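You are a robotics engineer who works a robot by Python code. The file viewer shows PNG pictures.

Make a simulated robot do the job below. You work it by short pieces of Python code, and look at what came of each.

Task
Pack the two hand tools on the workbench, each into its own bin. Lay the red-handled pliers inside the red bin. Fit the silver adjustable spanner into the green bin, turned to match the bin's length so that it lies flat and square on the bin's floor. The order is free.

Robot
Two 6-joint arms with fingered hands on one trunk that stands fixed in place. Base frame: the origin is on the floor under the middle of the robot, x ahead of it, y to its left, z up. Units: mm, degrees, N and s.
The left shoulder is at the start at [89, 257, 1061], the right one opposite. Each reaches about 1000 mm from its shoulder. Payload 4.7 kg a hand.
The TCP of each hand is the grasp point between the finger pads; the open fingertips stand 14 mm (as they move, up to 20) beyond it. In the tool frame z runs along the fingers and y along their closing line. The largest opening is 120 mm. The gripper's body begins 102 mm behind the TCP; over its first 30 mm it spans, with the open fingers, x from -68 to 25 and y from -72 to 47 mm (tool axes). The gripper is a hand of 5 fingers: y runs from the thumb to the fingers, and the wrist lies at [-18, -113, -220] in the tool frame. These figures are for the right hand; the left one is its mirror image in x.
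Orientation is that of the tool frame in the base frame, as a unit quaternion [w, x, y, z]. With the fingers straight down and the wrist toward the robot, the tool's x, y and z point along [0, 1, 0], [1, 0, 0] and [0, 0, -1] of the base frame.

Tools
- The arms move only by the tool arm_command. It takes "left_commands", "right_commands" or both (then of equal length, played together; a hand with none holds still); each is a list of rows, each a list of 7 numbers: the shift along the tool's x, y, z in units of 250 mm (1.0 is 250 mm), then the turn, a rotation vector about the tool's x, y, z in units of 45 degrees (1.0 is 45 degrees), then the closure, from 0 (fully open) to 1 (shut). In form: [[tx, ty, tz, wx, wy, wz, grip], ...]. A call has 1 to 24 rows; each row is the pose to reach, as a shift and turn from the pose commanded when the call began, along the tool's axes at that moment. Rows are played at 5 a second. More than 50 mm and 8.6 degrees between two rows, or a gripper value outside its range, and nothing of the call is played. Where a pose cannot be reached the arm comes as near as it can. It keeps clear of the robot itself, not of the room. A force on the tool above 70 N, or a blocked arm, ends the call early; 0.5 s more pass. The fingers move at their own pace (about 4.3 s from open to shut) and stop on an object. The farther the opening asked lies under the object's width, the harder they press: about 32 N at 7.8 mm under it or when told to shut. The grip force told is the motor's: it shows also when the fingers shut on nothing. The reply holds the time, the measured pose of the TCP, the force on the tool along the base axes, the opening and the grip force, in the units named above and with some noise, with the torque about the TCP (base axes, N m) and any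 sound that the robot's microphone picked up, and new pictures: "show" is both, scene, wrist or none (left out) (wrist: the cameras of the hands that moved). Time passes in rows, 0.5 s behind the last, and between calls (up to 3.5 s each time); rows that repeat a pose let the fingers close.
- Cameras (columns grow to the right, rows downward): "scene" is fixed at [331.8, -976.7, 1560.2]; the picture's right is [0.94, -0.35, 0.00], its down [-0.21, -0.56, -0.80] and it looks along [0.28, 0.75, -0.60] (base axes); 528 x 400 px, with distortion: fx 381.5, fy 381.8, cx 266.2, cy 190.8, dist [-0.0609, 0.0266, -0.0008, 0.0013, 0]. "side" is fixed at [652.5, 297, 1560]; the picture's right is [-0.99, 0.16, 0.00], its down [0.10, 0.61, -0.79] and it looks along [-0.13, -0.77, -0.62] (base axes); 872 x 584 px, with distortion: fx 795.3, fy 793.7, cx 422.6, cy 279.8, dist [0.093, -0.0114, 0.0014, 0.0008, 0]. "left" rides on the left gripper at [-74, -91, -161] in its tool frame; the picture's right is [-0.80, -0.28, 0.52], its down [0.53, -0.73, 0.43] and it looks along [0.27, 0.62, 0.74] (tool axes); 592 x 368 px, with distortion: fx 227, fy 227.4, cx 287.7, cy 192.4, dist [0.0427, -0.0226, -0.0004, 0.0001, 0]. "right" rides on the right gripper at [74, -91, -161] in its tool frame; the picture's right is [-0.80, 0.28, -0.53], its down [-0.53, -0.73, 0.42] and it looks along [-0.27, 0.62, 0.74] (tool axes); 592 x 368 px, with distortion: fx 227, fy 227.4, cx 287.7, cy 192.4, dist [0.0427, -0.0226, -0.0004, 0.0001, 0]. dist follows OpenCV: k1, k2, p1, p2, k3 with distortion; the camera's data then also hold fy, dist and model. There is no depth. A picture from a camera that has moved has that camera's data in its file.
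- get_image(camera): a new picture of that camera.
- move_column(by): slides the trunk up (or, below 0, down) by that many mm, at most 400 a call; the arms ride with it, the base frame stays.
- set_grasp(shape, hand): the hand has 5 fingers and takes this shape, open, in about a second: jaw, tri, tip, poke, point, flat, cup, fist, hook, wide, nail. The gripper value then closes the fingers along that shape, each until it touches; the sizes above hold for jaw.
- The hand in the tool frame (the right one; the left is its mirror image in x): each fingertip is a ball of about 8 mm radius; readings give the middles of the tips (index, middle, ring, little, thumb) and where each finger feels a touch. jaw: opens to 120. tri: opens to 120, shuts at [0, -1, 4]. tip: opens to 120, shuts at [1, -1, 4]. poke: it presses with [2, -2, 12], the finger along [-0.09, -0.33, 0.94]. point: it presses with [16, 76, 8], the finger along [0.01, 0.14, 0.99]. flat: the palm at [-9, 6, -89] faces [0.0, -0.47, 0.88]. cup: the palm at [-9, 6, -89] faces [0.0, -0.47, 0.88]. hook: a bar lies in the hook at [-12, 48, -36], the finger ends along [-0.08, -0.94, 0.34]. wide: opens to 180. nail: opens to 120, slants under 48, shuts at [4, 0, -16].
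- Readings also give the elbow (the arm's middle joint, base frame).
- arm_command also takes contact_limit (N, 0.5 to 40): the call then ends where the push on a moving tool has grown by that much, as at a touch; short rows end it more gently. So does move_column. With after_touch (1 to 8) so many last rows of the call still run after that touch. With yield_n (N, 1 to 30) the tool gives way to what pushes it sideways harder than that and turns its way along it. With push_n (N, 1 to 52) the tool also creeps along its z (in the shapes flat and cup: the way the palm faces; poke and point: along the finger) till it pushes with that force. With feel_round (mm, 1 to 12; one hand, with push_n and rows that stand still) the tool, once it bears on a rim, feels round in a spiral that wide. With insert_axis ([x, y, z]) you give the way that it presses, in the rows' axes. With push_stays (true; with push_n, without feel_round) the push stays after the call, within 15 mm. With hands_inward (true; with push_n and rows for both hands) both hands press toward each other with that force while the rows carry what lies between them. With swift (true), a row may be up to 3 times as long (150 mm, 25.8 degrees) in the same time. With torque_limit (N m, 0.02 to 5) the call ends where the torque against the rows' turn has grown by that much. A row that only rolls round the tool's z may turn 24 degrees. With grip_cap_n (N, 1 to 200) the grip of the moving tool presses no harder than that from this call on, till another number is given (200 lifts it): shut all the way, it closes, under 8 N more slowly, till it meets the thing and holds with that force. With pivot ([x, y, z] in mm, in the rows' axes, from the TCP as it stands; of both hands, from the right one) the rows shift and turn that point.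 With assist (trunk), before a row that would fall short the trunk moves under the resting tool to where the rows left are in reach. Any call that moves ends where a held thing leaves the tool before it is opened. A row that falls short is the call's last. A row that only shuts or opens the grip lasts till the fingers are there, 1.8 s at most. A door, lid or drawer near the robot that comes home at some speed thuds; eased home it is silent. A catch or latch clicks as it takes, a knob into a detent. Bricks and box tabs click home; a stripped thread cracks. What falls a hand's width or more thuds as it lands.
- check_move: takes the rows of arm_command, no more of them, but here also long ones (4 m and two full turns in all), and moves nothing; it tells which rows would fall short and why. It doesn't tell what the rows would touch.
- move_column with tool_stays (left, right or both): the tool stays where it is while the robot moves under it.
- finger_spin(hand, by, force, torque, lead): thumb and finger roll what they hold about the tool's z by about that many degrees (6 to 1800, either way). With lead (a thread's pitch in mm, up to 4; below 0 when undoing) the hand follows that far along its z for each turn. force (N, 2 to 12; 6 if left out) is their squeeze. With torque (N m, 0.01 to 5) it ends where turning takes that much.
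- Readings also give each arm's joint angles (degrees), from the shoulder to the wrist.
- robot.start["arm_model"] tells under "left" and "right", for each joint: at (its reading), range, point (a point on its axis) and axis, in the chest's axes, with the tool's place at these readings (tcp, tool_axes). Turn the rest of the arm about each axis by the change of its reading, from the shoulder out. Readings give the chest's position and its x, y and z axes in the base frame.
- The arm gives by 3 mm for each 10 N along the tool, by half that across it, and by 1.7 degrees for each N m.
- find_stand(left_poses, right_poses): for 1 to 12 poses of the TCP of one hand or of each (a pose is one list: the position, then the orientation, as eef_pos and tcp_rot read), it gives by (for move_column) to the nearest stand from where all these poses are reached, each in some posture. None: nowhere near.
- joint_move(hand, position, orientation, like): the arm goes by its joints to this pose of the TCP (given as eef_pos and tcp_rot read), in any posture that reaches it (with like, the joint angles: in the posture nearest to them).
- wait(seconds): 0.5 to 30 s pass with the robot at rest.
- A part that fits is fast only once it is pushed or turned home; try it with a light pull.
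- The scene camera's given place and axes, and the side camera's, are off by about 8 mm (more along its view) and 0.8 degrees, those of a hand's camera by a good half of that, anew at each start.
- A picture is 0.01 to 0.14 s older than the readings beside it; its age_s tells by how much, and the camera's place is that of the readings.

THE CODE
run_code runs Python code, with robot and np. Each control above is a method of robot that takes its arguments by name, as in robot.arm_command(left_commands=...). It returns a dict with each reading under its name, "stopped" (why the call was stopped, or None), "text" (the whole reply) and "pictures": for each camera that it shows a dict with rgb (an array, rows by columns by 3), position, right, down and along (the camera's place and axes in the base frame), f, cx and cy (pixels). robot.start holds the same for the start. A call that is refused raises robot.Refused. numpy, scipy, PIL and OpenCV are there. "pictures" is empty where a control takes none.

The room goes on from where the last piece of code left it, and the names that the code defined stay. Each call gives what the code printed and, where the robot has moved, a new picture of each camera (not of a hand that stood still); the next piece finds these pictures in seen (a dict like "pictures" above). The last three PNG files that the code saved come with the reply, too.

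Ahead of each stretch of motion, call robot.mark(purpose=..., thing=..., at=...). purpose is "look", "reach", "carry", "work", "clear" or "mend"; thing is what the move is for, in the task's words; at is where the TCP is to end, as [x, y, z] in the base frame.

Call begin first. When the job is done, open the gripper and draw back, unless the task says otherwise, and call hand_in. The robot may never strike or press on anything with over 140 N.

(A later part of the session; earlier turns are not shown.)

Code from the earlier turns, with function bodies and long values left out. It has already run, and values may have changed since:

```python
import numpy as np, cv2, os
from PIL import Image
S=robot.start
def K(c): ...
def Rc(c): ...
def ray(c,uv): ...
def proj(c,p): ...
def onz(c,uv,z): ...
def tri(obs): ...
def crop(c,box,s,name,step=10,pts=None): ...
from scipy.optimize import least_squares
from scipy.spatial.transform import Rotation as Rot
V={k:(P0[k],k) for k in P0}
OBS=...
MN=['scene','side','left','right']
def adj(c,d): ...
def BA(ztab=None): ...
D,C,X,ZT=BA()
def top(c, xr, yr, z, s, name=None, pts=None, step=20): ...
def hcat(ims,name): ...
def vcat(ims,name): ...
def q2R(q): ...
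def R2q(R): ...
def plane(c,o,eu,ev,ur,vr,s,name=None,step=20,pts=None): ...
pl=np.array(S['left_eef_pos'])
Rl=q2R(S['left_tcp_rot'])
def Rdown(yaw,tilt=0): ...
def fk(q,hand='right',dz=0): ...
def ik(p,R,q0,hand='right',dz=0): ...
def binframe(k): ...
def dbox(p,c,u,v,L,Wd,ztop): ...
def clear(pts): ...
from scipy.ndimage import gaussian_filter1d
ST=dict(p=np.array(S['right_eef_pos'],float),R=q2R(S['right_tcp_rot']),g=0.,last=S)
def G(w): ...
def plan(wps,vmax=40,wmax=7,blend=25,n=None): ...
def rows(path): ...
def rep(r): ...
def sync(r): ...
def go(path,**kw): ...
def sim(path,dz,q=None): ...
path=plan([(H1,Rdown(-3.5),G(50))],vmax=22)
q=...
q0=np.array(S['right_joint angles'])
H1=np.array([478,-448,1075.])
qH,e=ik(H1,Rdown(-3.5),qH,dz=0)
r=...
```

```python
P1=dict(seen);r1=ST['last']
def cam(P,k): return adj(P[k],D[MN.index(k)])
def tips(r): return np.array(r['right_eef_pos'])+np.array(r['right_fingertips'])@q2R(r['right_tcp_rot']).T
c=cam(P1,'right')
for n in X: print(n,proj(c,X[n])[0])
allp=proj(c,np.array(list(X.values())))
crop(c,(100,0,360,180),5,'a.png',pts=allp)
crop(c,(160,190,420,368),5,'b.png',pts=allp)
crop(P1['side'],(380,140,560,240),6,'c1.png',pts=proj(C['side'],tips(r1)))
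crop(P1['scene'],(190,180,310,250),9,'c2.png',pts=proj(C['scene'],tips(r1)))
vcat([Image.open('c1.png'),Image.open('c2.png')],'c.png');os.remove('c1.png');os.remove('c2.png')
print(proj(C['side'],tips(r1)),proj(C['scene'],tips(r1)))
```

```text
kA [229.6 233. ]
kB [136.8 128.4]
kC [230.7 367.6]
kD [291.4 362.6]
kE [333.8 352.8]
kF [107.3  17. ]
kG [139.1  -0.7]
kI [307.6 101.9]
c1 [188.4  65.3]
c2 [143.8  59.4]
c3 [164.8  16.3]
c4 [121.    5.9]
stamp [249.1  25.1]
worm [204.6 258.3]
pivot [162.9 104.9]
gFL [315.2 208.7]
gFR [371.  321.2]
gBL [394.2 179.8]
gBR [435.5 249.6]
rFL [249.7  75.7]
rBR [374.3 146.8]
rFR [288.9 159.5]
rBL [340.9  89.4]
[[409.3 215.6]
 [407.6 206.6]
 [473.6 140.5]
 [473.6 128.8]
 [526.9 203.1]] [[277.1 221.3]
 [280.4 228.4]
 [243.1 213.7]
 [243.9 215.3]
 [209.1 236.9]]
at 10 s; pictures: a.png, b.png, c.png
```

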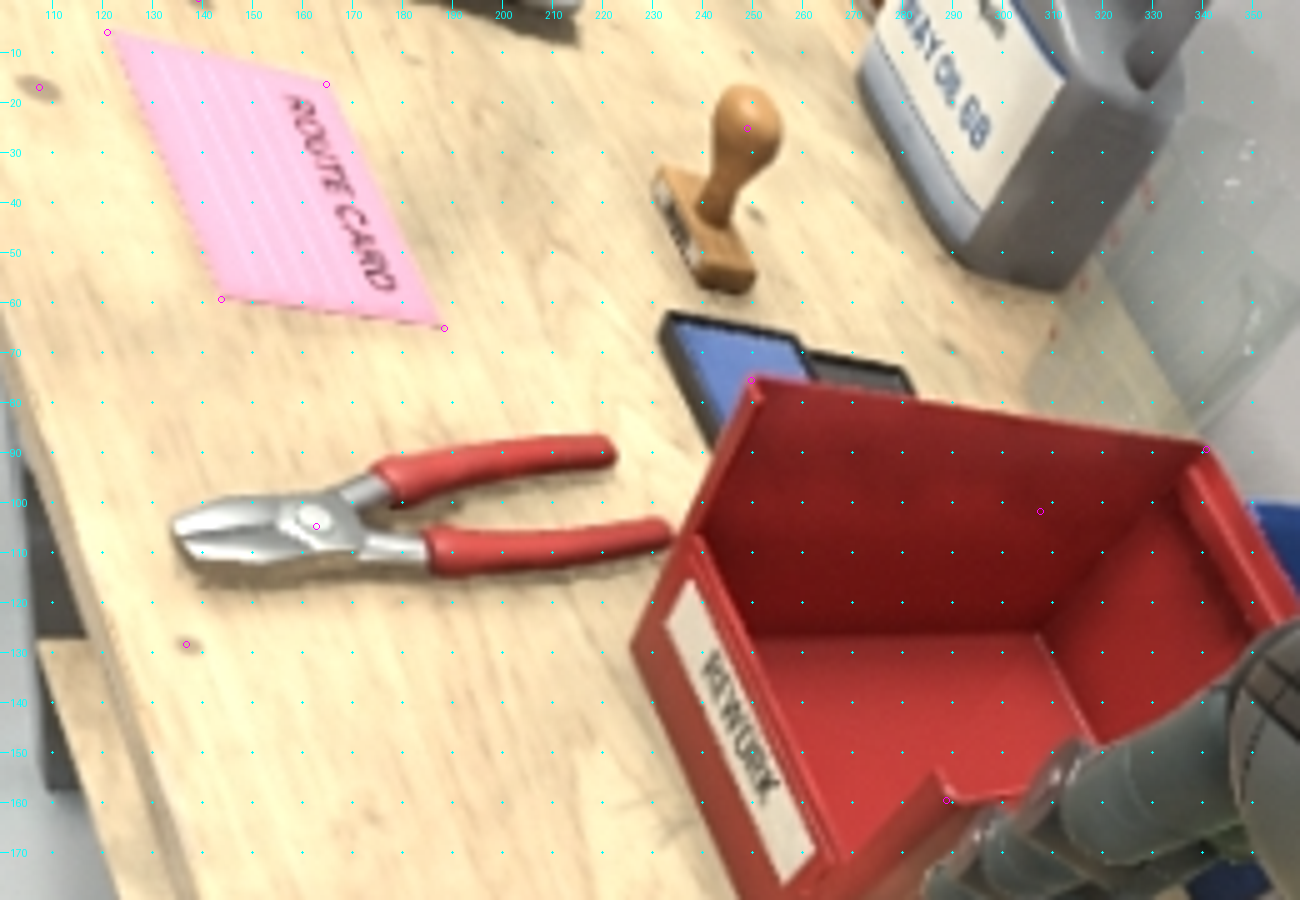

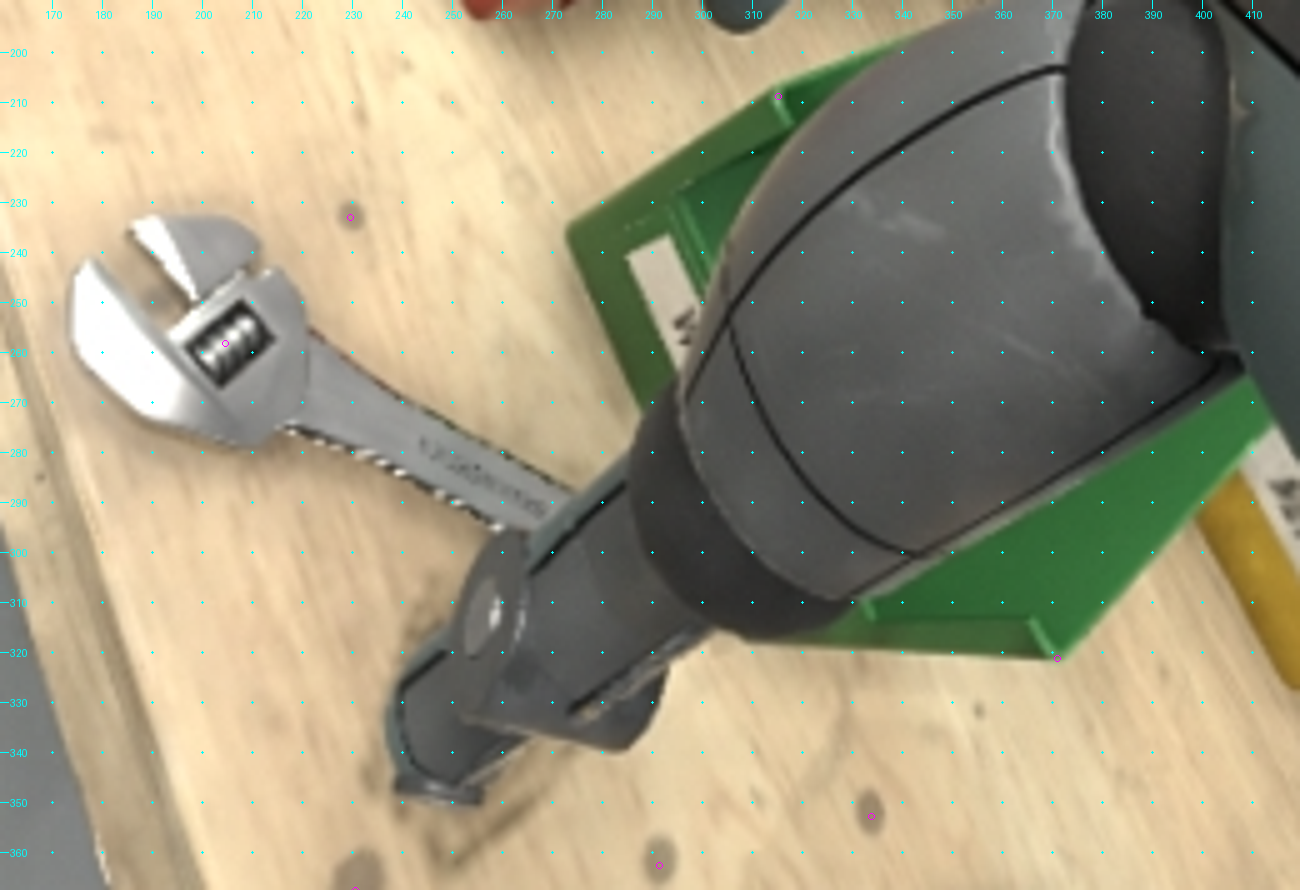

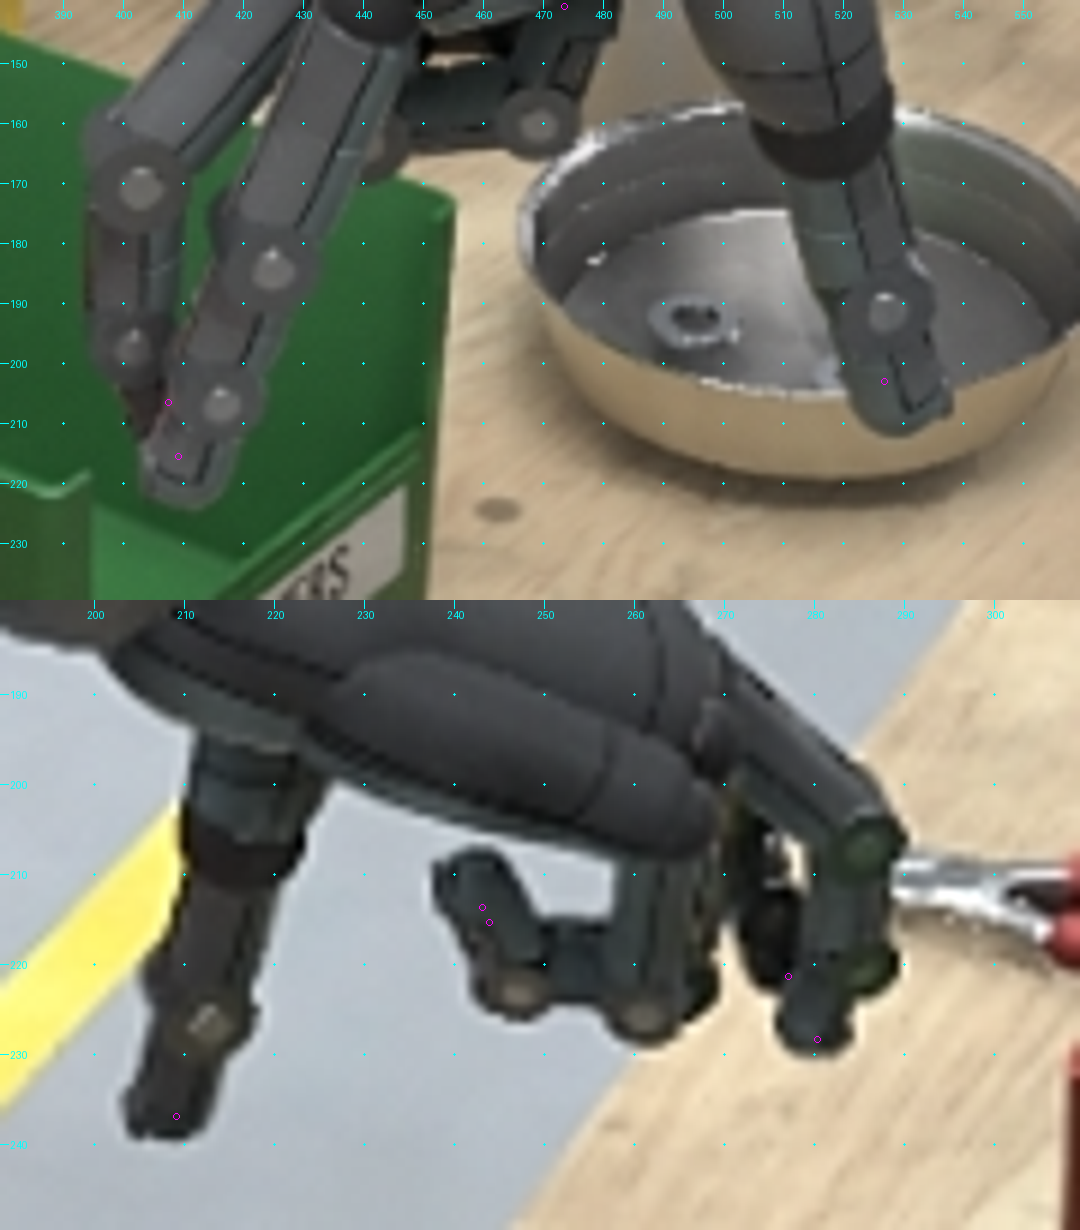

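```python
V['r1']=(P1['right'],'right')
for n,uv in dict(kA=(229.6,232.6),kB=(137.2,128.4),kD=(291.4,361.6),kE=(333.5,352),kF=(107.1,17),c1=(188.2,64.8),c2=(143.6,59),c3=(165,16.4),c4=(121.4,5.8),stamp=(249,24.6),worm=(205.3,258.4),pivot=(162,103.8),gFL=(314.8,207.8),gFR=(370.8,320.6),rFL=(250.2,75.6),rBL=(340.8,88.6),rFR=(289.6,158.8)).items(): OBS[n][1]['r1']=uv
T1=tips(r1);T0=tips(S);TL=pl+np.array(S['left_fingertips'])@Rl.T
FIX=[('side',T1[0],(411,216.8)),('side',T1[4],(528.7,204.2)),('scene',T1[1],(280,226.3)),('scene',T1[4],(208.2,235.2)),('side',TL[4],(350.5,274.3)),('side',T0[4],(707.5,108.5)),('scene',T0[4],(96,191.5)),('scene',TL[4],(258.7,55.5))]
def BA(ztab=None,verbose=True):
    names=list(OBS)
    X0=np.array([tri([(V[v][0],uv) for v,uv in OBS[n][1].items()])[0] for n in names])
    def res(x):
        D=x[:24].reshape(4,6);z=x[24];X=x[25:].reshape(-1,3)
        C={v:adj(c,D[MN.index(m)]) for v,(c,m) in V.items()}
        r=[]
        for n,p in zip(names,X):
            for v,uv in OBS[n][1].items(): r+=list((proj(C[v],p)[0]-uv)/(0.4 if OBS[n][0] else 0.7))
            if OBS[n][0]: r.append((p[2]-z)/0.3)
        for v,p,uv in FIX: r+=list((proj(C[v],p)[0]-uv)/1.)
        for i,m in enumerate(MN):
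            s=1 if i<2 else .6
            r+=list(D[i,:3]/(np.array([4,4,7])*s))+list(D[i,3:]/(0.5*s))
        if ztab is not None: r.append((z-ztab)/0.7)
        return np.array(r)
    x0=np.r_[np.zeros(24),X0[0,2],X0.ravel()]
    o=least_squares(res,x0)
    D=o.x[:24].reshape(4,6);X=dict(zip(names,o.x[25:].reshape(-1,3)))
    cov=np.linalg.inv(o.jac.T@o.jac);sd=np.sqrt(np.diag(cov))
    C={v:adj(c,D[MN.index(m)]) for v,(c,m) in V.items()}
    print(np.array2string(D,precision=2),'z',o.x[24],sd[24],'sd',sd[25:28])
    for n in names: print(n,X[n],{v:tuple(np.round(proj(C[v],X[n])[0]-uv,1).tolist()) for v,uv in OBS[n][1].items()} if verbose else '')
    for v,p,uv in FIX: print(v,proj(C[v],p)[0]-uv)
    return D,C,X,o.x[24]
D,C,X,ZT=BA()
vcat([top(C[k],(420,530),(-620,-360),ZT+10,3.5,step=10) for k in ['side','scene','r1']],'a.png')
for k in 'gr':
    c,u,v,L,Wd=binframe(k);print(k,c,np.degrees(np.arctan2(u[1],u[0])),L,Wd)
```

```text
[[  0.15  -2.06  -2.36  -0.55   0.52   0.74]
 [ -1.28  -0.92 -10.02  -0.29  -0.11   0.5 ]
 [  1.53   0.04   0.88  -0.12  -0.07  -0.27]
 [  2.72   2.22   4.62   0.43  -0.23   0.14]] z 899.4349143372327 1.0864761326936305 sd [0.8 1.1 1.1]
kA [ 536.  -437.6  899.4] {'side': (-0.0, -0.1), 'scene': (-0.2, -0.1), 'right': (0.0, -0.2), 'r1': (0.0, 0.0)}
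kB [ 621.3 -248.1  899.2] {'side': (0.1, -0.4), 'left': (-0.2, -0.1), 'scene': (-0.0, -0.0), 'right': (-0.0, -0.2), 'r1': (-0.1, -0.1)}
kC [ 383.3 -505.6  899.4] {'side': (-0.0, 0.0), 'right': (0.1, 0.1), 'scene': (-0.0, -0.1)}
kD [ 406.5 -590.1  899.4] {'side': (-0.2, -0.0), 'scene': (-0.0, -0.1), 'r1': (-0.0, 0.1)}
kE [ 434.8 -663.6  899.4] {'side': (-0.0, 0.1), 'scene': (-0.0, -0.0), 'r1': (0.1, 0.0)}
kF [792.7 -94.1 899.3] {'left': (0.2, 0.1), 'scene': (-0.3, -0.3), 'right': (-0.0, -0.3), 'r1': (0.3, -0.1)}
kG [890.8 -89.3 899.4] {'left': (0.3, -0.2), 'scene': (-0.1, -0.3), 'right': (-0.1, -0.1)}
kI [ 974.7 -490.4  899.4] {'left': (-0.2, -0.0), 'side': (0.1, -0.1)}
c1 [ 810.4 -231.5  899.7] {'left': (0.2, 0.1), 'side': (-0.1, 0.5), 'right': (0.2, 0.5), 'r1': (0.2, 0.2)}
c2 [ 754.3 -179.4  899.6] {'left': (-0.5, 0.0), 'side': (0.1, 0.0), 'right': (0.1, 0.1), 'scene': (-0.3, 0.5), 'r1': (0.2, 0.2)}
c3 [ 895.6 -138.2  899.4] {'left': (0.3, -0.1), 'right': (-0.2, -0.2), 'scene': (0.1, 0.2), 'r1': (-0.0, -0.1)}
c4 [840.2 -87.1 899.5] {'left': (0.0, -0.1), 'right': (-0.3, 0.1), 'scene': (0.4, 0.1), 'r1': (-0.1, 0.1)}
stamp [ 974.8 -278.3  958.8] {'left': (-0.0, 0.1), 'scene': (0.0, -0.2), 'right': (-0.0, -0.0), 'r1': (0.1, 0.2)}
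worm [ 483.6 -418.8  913. ] {'side': (0.1, -0.3), 'scene': (0.2, 0.4), 'right': (-0.3, 0.1), 'r1': (-0.2, -0.3)}
pivot [ 678.  -252.7  911.8] {'side': (-0.2, -0.1), 'left': (-0.2, 0.8), 'r1': (0.4, 0.0)}
gFL [ 564.1 -502.8 1023.5] {'side': (0.3, 0.2), 'scene': (0.7, -0.4), 'r1': (0.1, 0.2)}
gFR [ 462.3 -606.6 1023.3] {'side': (-0.2, -0.0), 'scene': (-0.3, 0.1), 'r1': (0.0, -0.0)}
gBL [ 726.7 -665.6 1023.3] {'side': (-0.1, -0.1), 'scene': (-0.1, 0.1)}
gBR [ 625.4 -767.2 1023.1] {'side': (0.4, 0.2), 'scene': (0.4, -0.2)}
rFL [ 719.2 -347.2 1022.4] {'side': (-0.3, 0.3), 'scene': (0.3, -0.0), 'left': (0.8, -0.5), 'right': (-1.0, -0.4), 'r1': (-0.3, -0.1)}
rBR [ 780.  -611.3 1022.8] {'side': (0.1, 0.0), 'scene': (0.1, -0.1)}
rFR [ 617.3 -448.6 1021.3] {'scene': (0.1, -0.1), 'right': (0.3, -0.3), 'r1': (-0.2, 0.2)}
rBL [ 883.  -509.1 1022. ] {'scene': (0.1, -0.2), 'right': (0.1, -0.2), 'left': (0.0, 0.2), 'r1': (0.1, 0.3)}
side [-0.3 -0.7]
side [-0.4 -0.7]
scene [-0.6  0.8]
scene [0.1 0.2]
side [-0.3 -0.2]
side [1.  0.9]
scene [0.1 0.8]
scene [ 0.4 -0.3]
g [ 594.6 -635.5] -44.795706269645166 229.48556155582017 144.4406538119836
r [ 749.9 -479. ] -44.81790687669871 230.18025038971797 144.408488168865
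at 10 s; pictures: a.png
```

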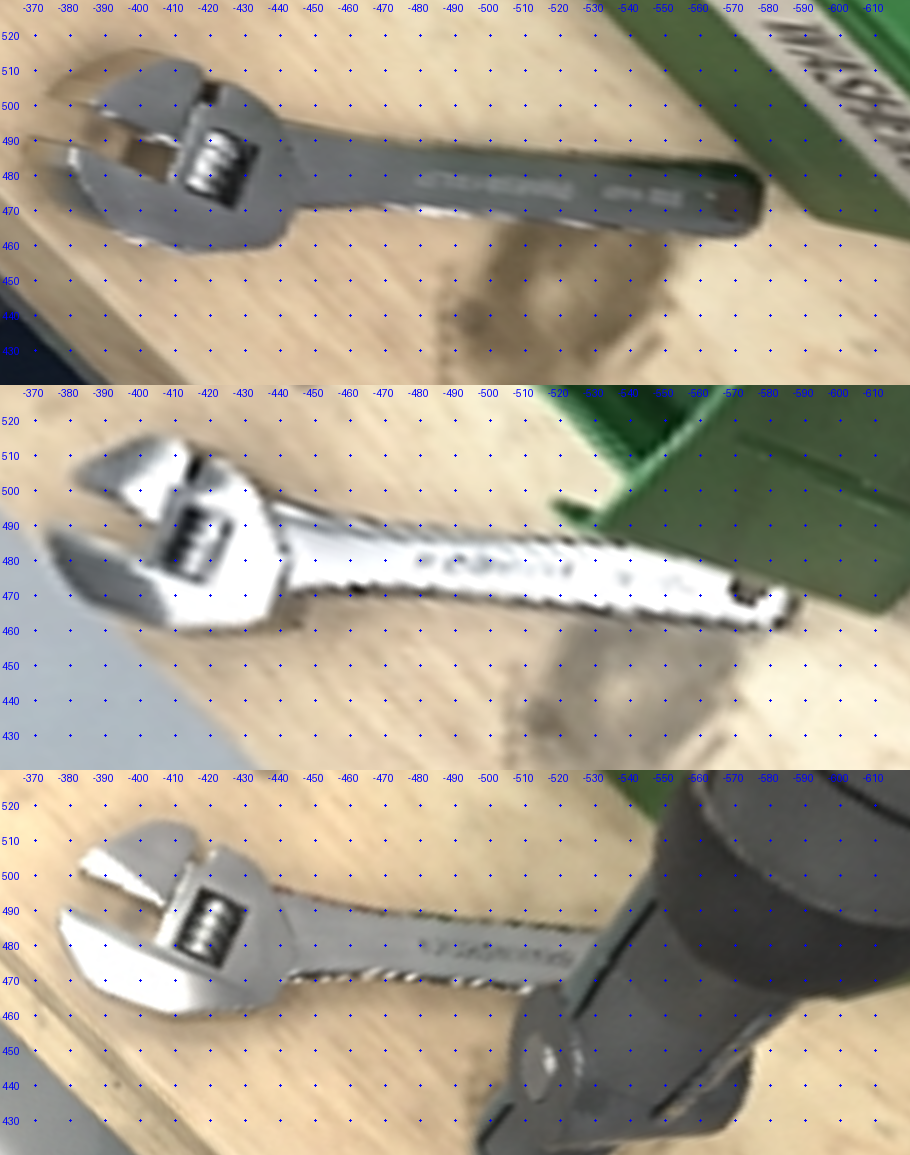

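```python
GS=np.array([480.8,-466,913.5]);RS=Rdown(-4.7)
robot.mark(purpose='reach',thing='silver adjustable spanner',at=GS.tolist())
path=plan([(GS+[0,0,60],RS,G(52)),(GS+[0,0,12],RS,G(40))],n=15,blend=15)
path=[(p,R,min(G(40),G(40)*(i+1)/12)) for i,(p,R,g) in enumerate(path)]
r=go(path)
c=robot.get_image(camera='side')['pictures']['side'];crop(c,(380,190,560,380),5,'a.png')
```

```text
t: 13.2
right_eef_pos: [482.9, -465.0, 925.9]
right_tcp_rot: [0.001, 0.736, 0.677, 0.003]
right_force: [0.0, 1.3, 0.3]
right_torque: [-0.01, 0.0, -0.01]
right_grip_width: 38.7
right_grasp_force: 0.0
right_shape: tri
right_fingertips: [[10.1, 28.0, 4.9], [-10.2, 27.9, 6.1], [-29.6, -8.2, -66.1], [-43.0, -10.2, -74.0], [0.0, -29.2, 2.4]]
right_joint angles: [-6.2, 44.4, 0.0, 122.8, 30.5, -73.5, 26.4]
right_elbow: [57.3, -567.8, 1075.0]
right joints allow a turn about the tool's z of: [60.0, -120.0]
trunk travel left (down, up): [-856.0, 84.0]
chest position: [5.6, -3.8, 1379.7]
chest axes: [[1.0, 0.0, -0.0036], [0.0, 1.0, 0.0024], [0.0036, -0.0024, 1.0]]
yaw -4.8 zaxis [0.006, 0.003, -1.0] stopped None
at 13 s; pictures: scene, right, side, a.png
```

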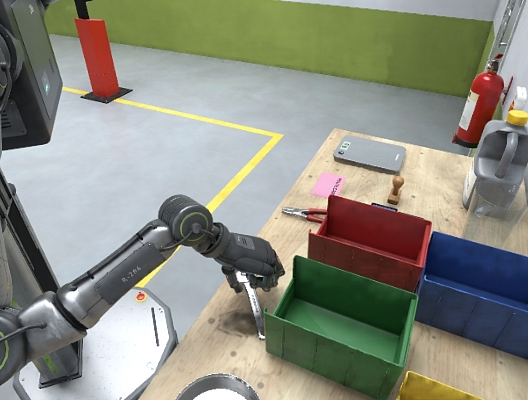

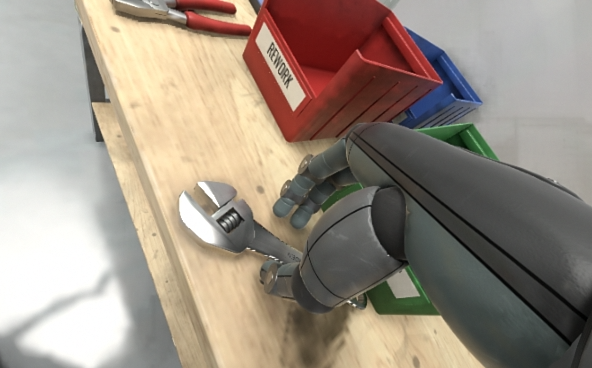

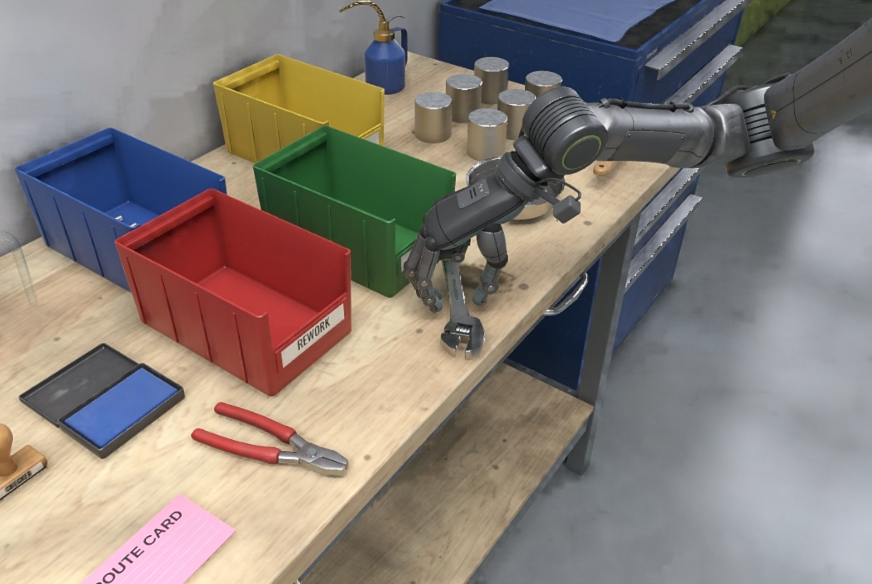

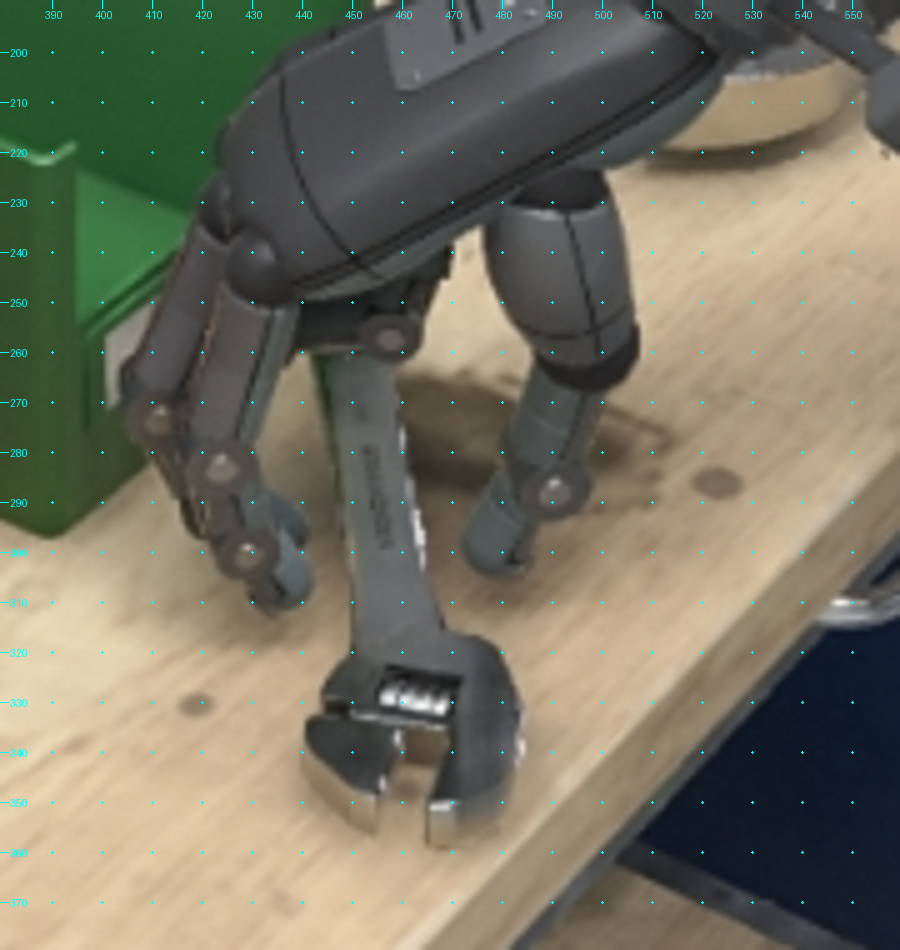

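```python
sync(ST['last'])
RS=Rdown(-4.7,-2.5)
path=plan([([481,-466,911.5],RS,G(34))],n=6)
r=go(path,contact_limit=3)
print(tips(r))
```

```text
t: 15.1
right_eef_pos: [481.4, -466.2, 914.9]
right_tcp_rot: [0.014, 0.736, 0.677, 0.01]
right_force: [0.3, 0.6, 2.4]
right_torque: [0.01, 0.04, -0.03]
right_grip_width: 33.1
right_grasp_force: 0.1
right_shape: tri
right_fingertips: [[11.1, 26.0, 5.4], [-11.1, 25.8, 4.7], [-29.6, -8.2, -66.1], [-43.5, -10.2, -72.3], [-0.1, -26.0, 3.9]]
right_touch: [-, -, -, -, [4.8, -30.0, 14.8]]
right_joint angles: [-7.8, 43.1, 0.0, 122.2, 28.4, -70.4, 25.3]
right_elbow: [46.6, -559.6, 1070.5]
right joints allow a turn about the tool's z of: [70.0, -120.0]
trunk travel left (down, up): [-856.0, 84.0]
chest position: [5.8, -3.6, 1379.7]
chest axes: [[1.0, 0.0001, -0.0037], [-0.0001, 1.0, 0.0023], [0.0037, -0.0023, 1.0]]
stopped in row 6 (right hand): the force on the tool changed by as much as was asked; the commanded pose now lies on the row's line, as far along as the tool got
yaw -4.8 zaxis [0.034, -0.007, -0.999] stopped stopped in row 6 (right hand): the force on the tool changed by as much as was asked; the commanded pose now lies on the row's line, as far along as the tool got
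[[ 508.4 -457.3  910.3]
 [ 506.3 -479.4  911.1]
 [ 468.5 -494.5  980.8]
 [ 465.2 -508.2  987. ]
 [ 455.6 -464.2  910.1]]
at 15 s; pictures: scene, right, side
```

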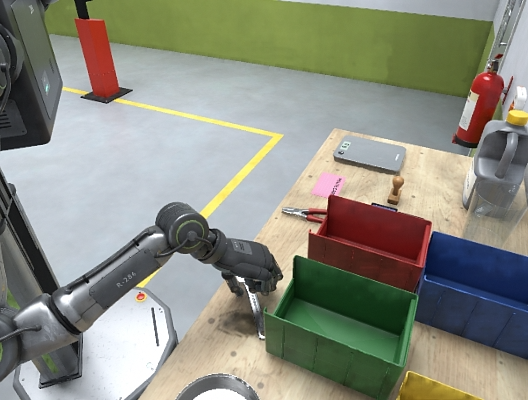

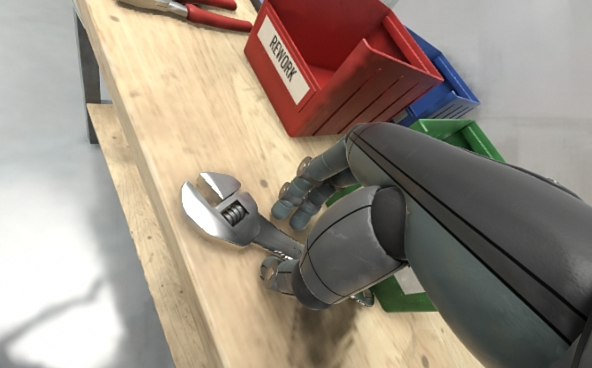

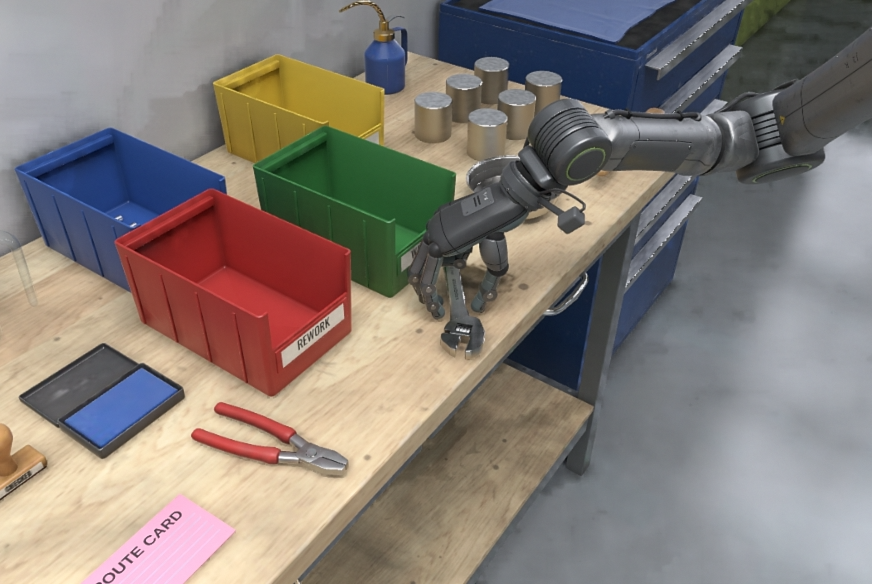

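```python
sync(ST['last'])
path=[(ST['p'].copy(),ST['R'],1.0)]*2
r=go(path,grip_cap_n=20)
print(tips(r))
c=robot.get_image(camera='right')['pictures']['right'];crop(c,(170,150,390,330),5,'a.png')
```

```text
t: 17.1
right_eef_pos: [480.8, -465.9, 919.4]
right_tcp_rot: [0.018, 0.736, 0.676, 0.013]
right_force: [-0.5, -0.6, 10.7]
right_mean force: [-0.48, -0.32, 5.66]
right_torque: [0.08, 0.0, -0.1]
right_grip_width: 12.3
right_grasp_force: 18.7
right_shape: tri
right_fingertips: [[9.9, 12.2, 3.9], [-10.8, 12.0, 4.3], [-30.3, -6.8, -74.2], [-42.9, -8.2, -82.2], [-0.4, -11.1, 1.2]]
right_touch: [[12.2, 10.0, 10.9], [-7.4, 8.8, 13.0], -, -, [-3.9, -11.7, 10.3]]
right_joint angles: [-7.8, 43.3, 0.0, 122.6, 28.2, -70.3, 25.7]
right_elbow: [47.7, -559.7, 1067.6]
right joints allow a turn about the tool's z of: [70.0, -120.0]
trunk travel left (down, up): [-856.0, 84.0]
chest position: [2.8, -1.7, 1378.1]
chest axes: [[1.0, 0.0, -0.0025], [0.0, 1.0, 0.0018], [0.0025, -0.0018, 1.0]]
yaw -4.9 zaxis [0.044, -0.009, -0.999] stopped None
[[ 494.  -457.1  916. ]
 [ 492.  -477.7  915.7]
 [ 468.2 -494.9  993.4]
 [ 465.4 -507.2 1001.4]
 [ 469.8 -465.4  917.7]]
at 17 s; pictures: scene, right, side, a.png
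```

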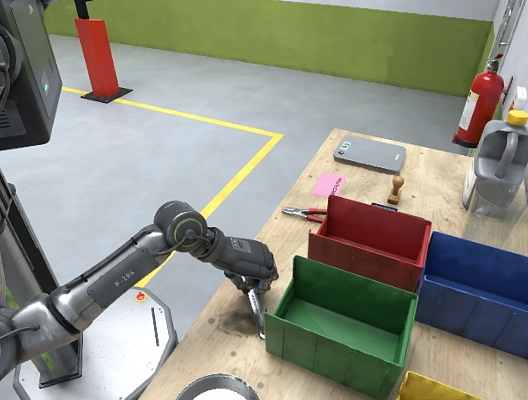

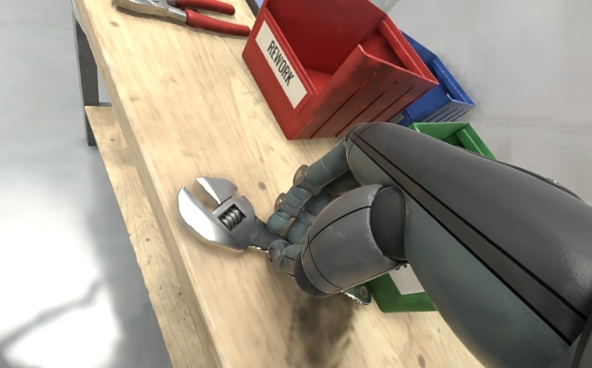

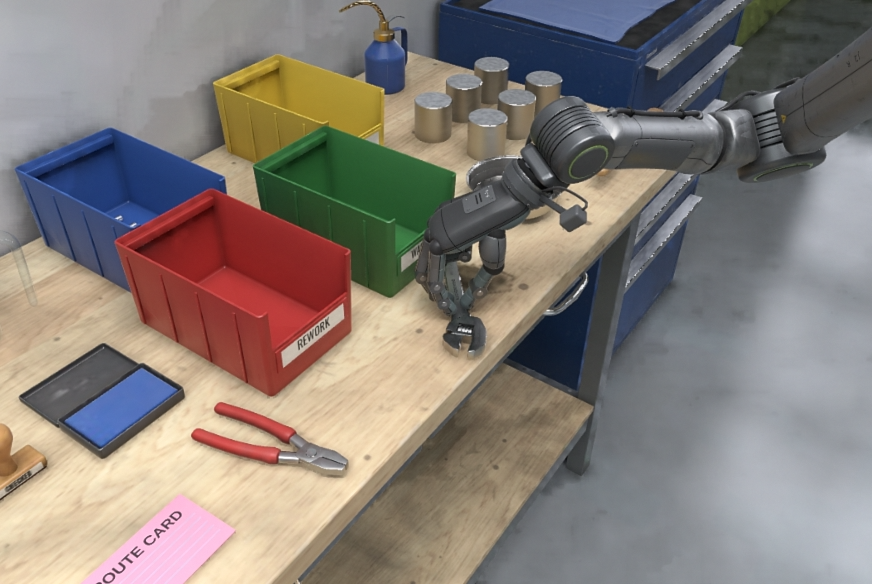

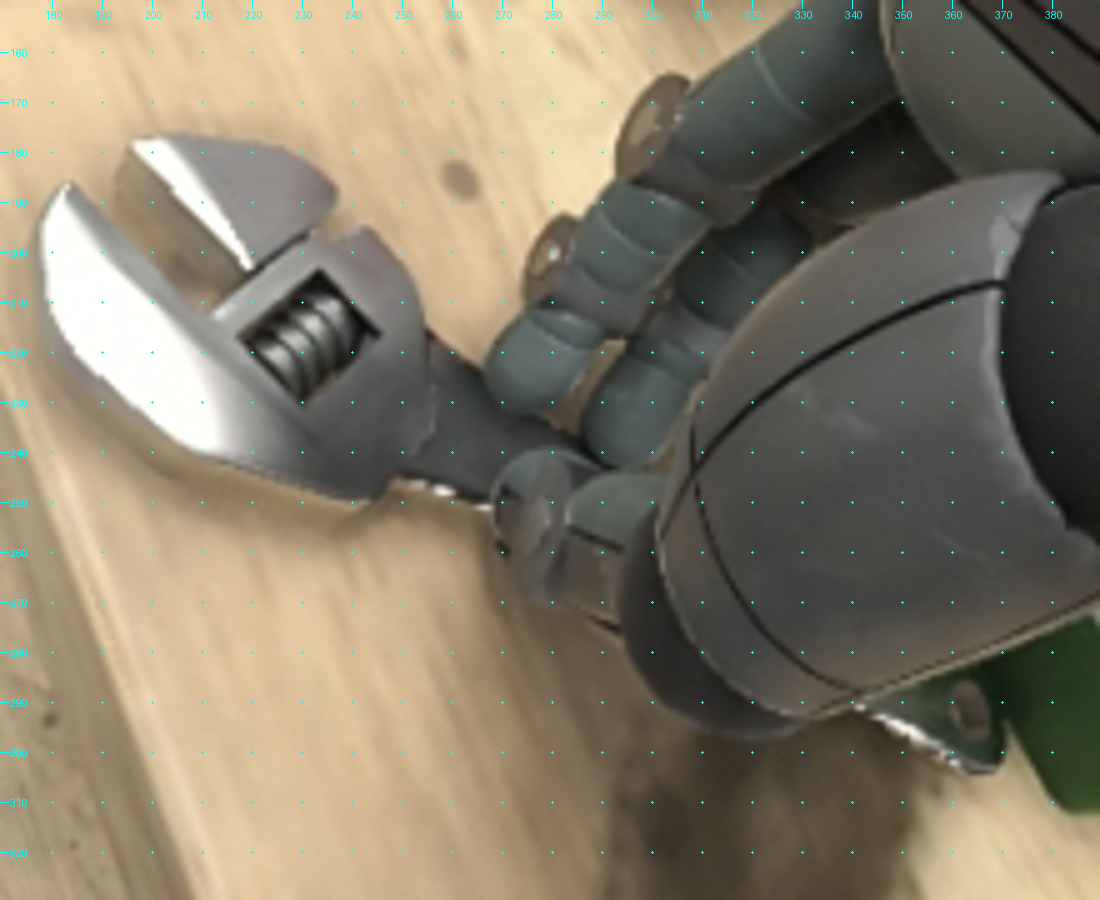

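```python
robot.mark(purpose='mend',thing='silver adjustable spanner',at=[481,-459,932])
p0=ST['p'].copy();RS=Rdown(-4.7)
path=[(p0,ST['R'],G(30))]
ST['g']=G(30)
path+=plan([([481.5,-459,932],RS,G(34))],n=4)
r=go(path)
r=robot.set_grasp(shape='nail',hand='right');rep(r);sync(r);ST['g']=0
print(tips(r))
```

```text
t: 20.5
right_eef_pos: [480.4, -458.6, 933.3]
right_tcp_rot: [0.004, 0.736, 0.677, 0.004]
right_force: [0.4, -0.8, 0.5]
right_torque: [0.02, 0.0, 0.01]
right_grip_width: 33.4
right_grasp_force: 0.1
right_shape: tri
right_fingertips: [[11.0, 24.9, 5.1], [-9.7, 24.9, 4.7], [-30.1, -8.1, -66.2], [-43.4, -10.8, -73.7], [0.1, -26.1, 2.8]]
right_joint angles: [-6.1, 44.2, 0.0, 124.3, 30.0, -74.7, 27.0]
right_elbow: [59.1, -563.9, 1073.4]
right joints allow a turn about the tool's z of: [60.0, -120.0]
trunk travel left (down, up): [-856.0, 84.0]
chest position: [5.6, -3.0, 1378.0]
chest axes: [[1.0, 0.0, -0.0035], [0.0, 1.0, 0.0024], [0.0035, -0.0024, 1.0]]
yaw -4.8 zaxis [0.011, -0.0, -1.0] stopped None
t: 21.4
right_eef_pos: [480.5, -458.6, 933.5]
right_tcp_rot: [0.003, 0.736, 0.677, 0.003]
right_force: [-0.5, 0.1, -0.7]
right_torque: [0.04, 0.0, 0.03]
right_grip_width: 110.8
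right_grasp_force: 0.1
right_shape: nail
right_fingertips: [[-0.1, 66.9, 3.2], [-11.3, -5.3, -53.4], [-30.1, -8.1, -66.2], [-43.4, -10.8, -73.7], [0.6, -69.0, 3.4]]
right_joint angles: [-6.0, 44.3, 0.0, 124.3, 30.0, -74.7, 27.0]
right_elbow: [59.1, -563.9, 1073.4]
trunk travel left (down, up): [-856.0, 84.0]
chest position: [5.6, -3.1, 1378.0]
chest axes: [[1.0, 0.0, -0.0035], [0.0, 1.0, 0.0024], [0.0035, -0.0024, 1.0]]
yaw -4.8 zaxis [0.008, -0.0, -1.0] stopped None
[[ 547.2 -464.3  930.9]
 [ 473.8 -469.4  986.8]
 [ 469.4 -487.9  999.6]
 [ 465.5 -500.9 1007.1]
 [ 411.8 -452.3  929.5]]
at 21 s; pictures: scene, right, side
```

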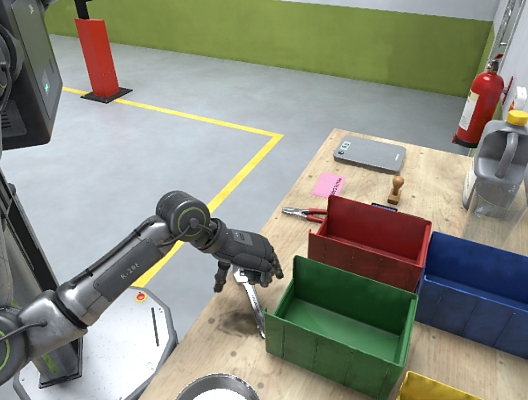

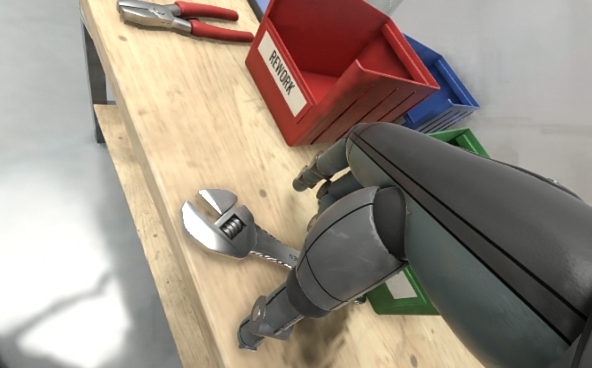

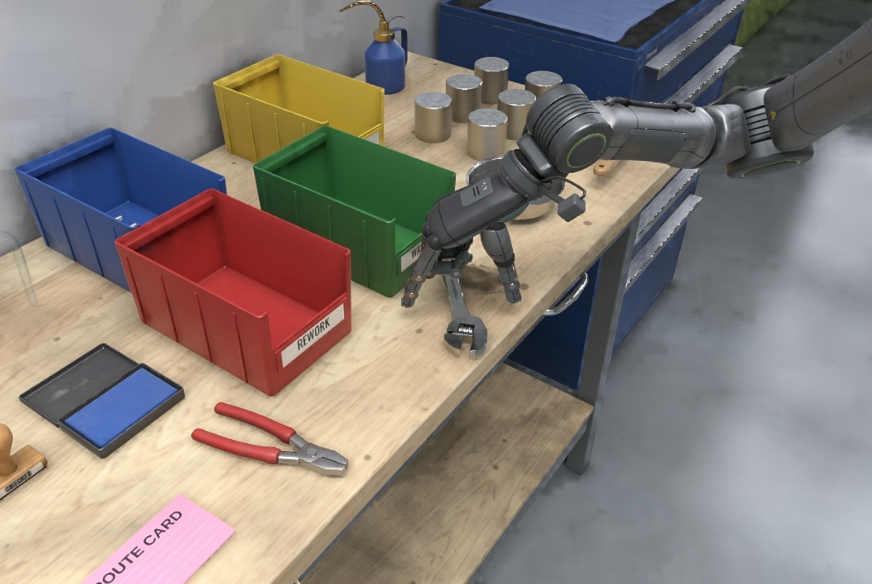

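```python
P2=dict(seen)
vcat([top(cam(P2,k),(440,525),(-600,-365),ZT+z,4.5,step=10) for k,z in [('side',10),('scene',10),('right',10),('right',13.5)]],'a.png')
```

```text
at 21 s; pictures: a.png
```

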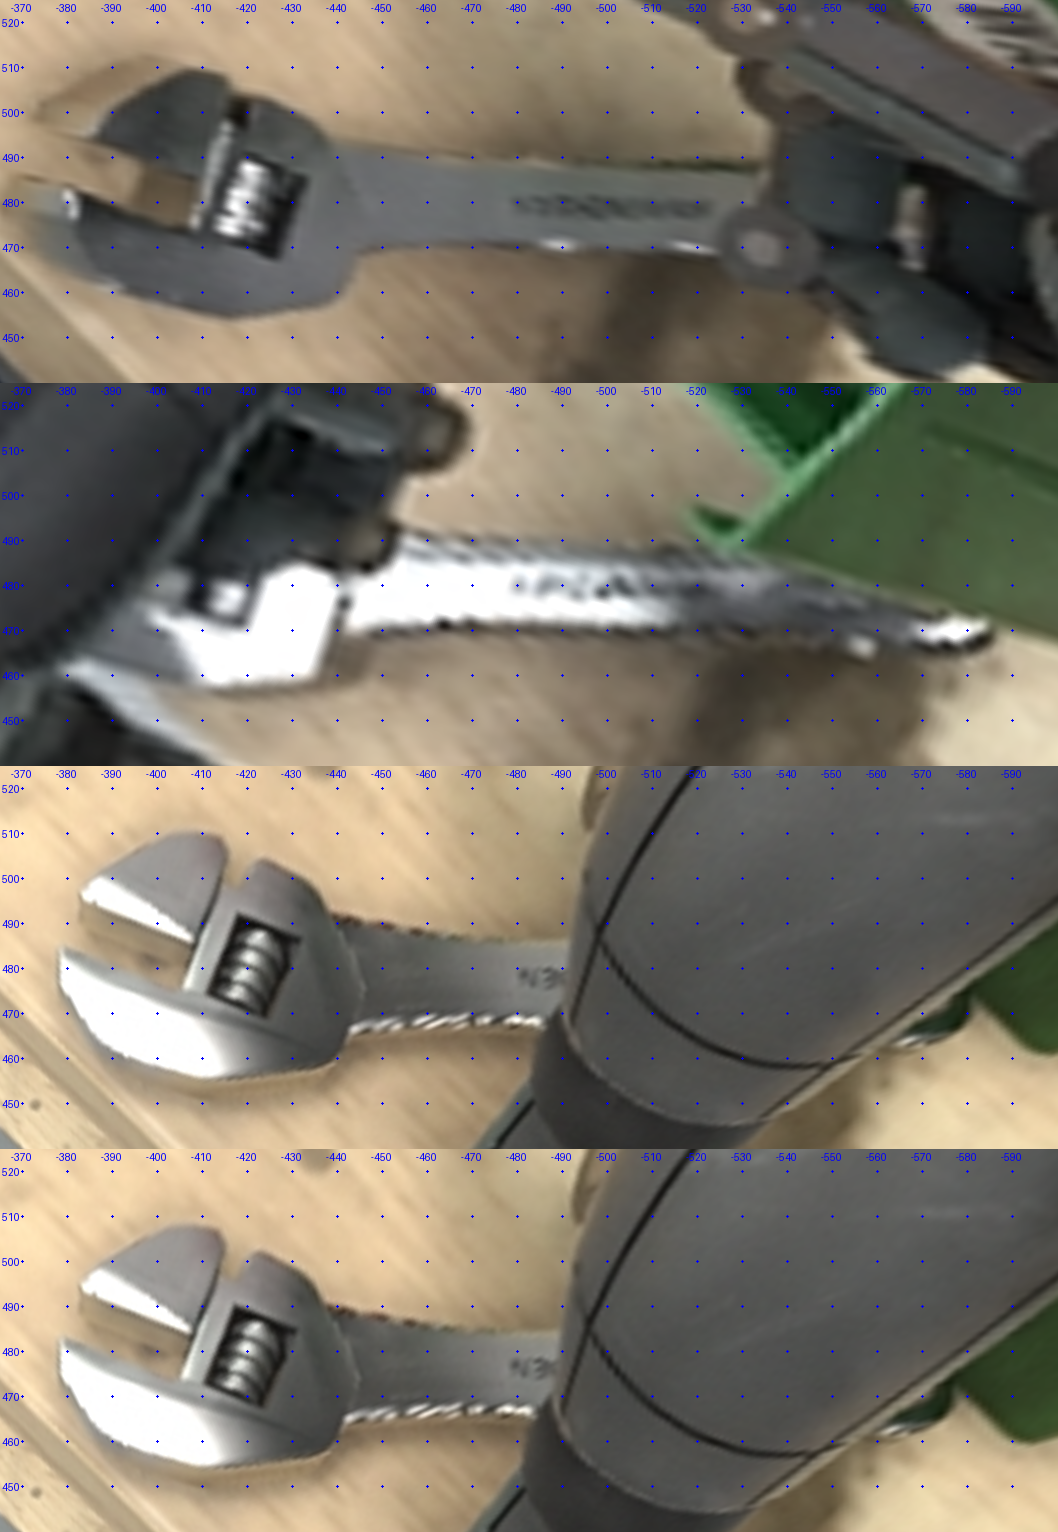

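```python
robot.mark(purpose='reach',thing='silver adjustable spanner',at=[480,-460,900])
RS=Rdown(-1.6)
path=plan([([480,-460,918],RS,G(33))],n=14)
path=[(p,R,G(33)*min(1,(i+1)/12)) for i,(p,R,g) in enumerate(path)]
r=go(path);print(tips(r))
c=robot.get_image(camera='side')['pictures']['side'];crop(c,(380,190,560,380),5,'a.png')
```

```text
t: 24.9
right_eef_pos: [481.5, -459.9, 916.5]
right_tcp_rot: [0.0, 0.717, 0.697, 0.0]
right_force: [-0.7, 0.8, 0.0]
right_torque: [0.01, 0.02, 0.0]
right_grip_width: 33.2
right_grasp_force: 0.0
right_shape: nail
right_fingertips: [[2.5, 24.7, -15.4], [-10.1, -4.4, -55.7], [-30.1, -8.1, -66.2], [-43.2, -8.7, -74.1], [2.3, -26.3, -17.2]]
right_joint angles: [-6.6, 43.6, 0.0, 121.7, 31.9, -72.0, 22.0]
right_elbow: [56.0, -560.4, 1070.3]
right joints allow a turn about the tool's z of: [70.0, -110.0]
trunk travel left (down, up): [-856.0, 84.0]
chest position: [5.6, -3.1, 1378.0]
chest axes: [[1.0, 0.0, -0.0035], [0.0, 1.0, 0.0024], [0.0035, -0.0024, 1.0]]
yaw -1.6 zaxis [0.0, 0.0, -1.0] stopped None
[[ 506.3 -458.1  931.9]
 [ 476.8 -469.9  972.2]
 [ 472.6 -489.8  982.7]
 [ 471.6 -502.8  990.6]
 [ 455.3 -456.9  933.7]]
at 25 s; pictures: scene, right, side, a.png
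```

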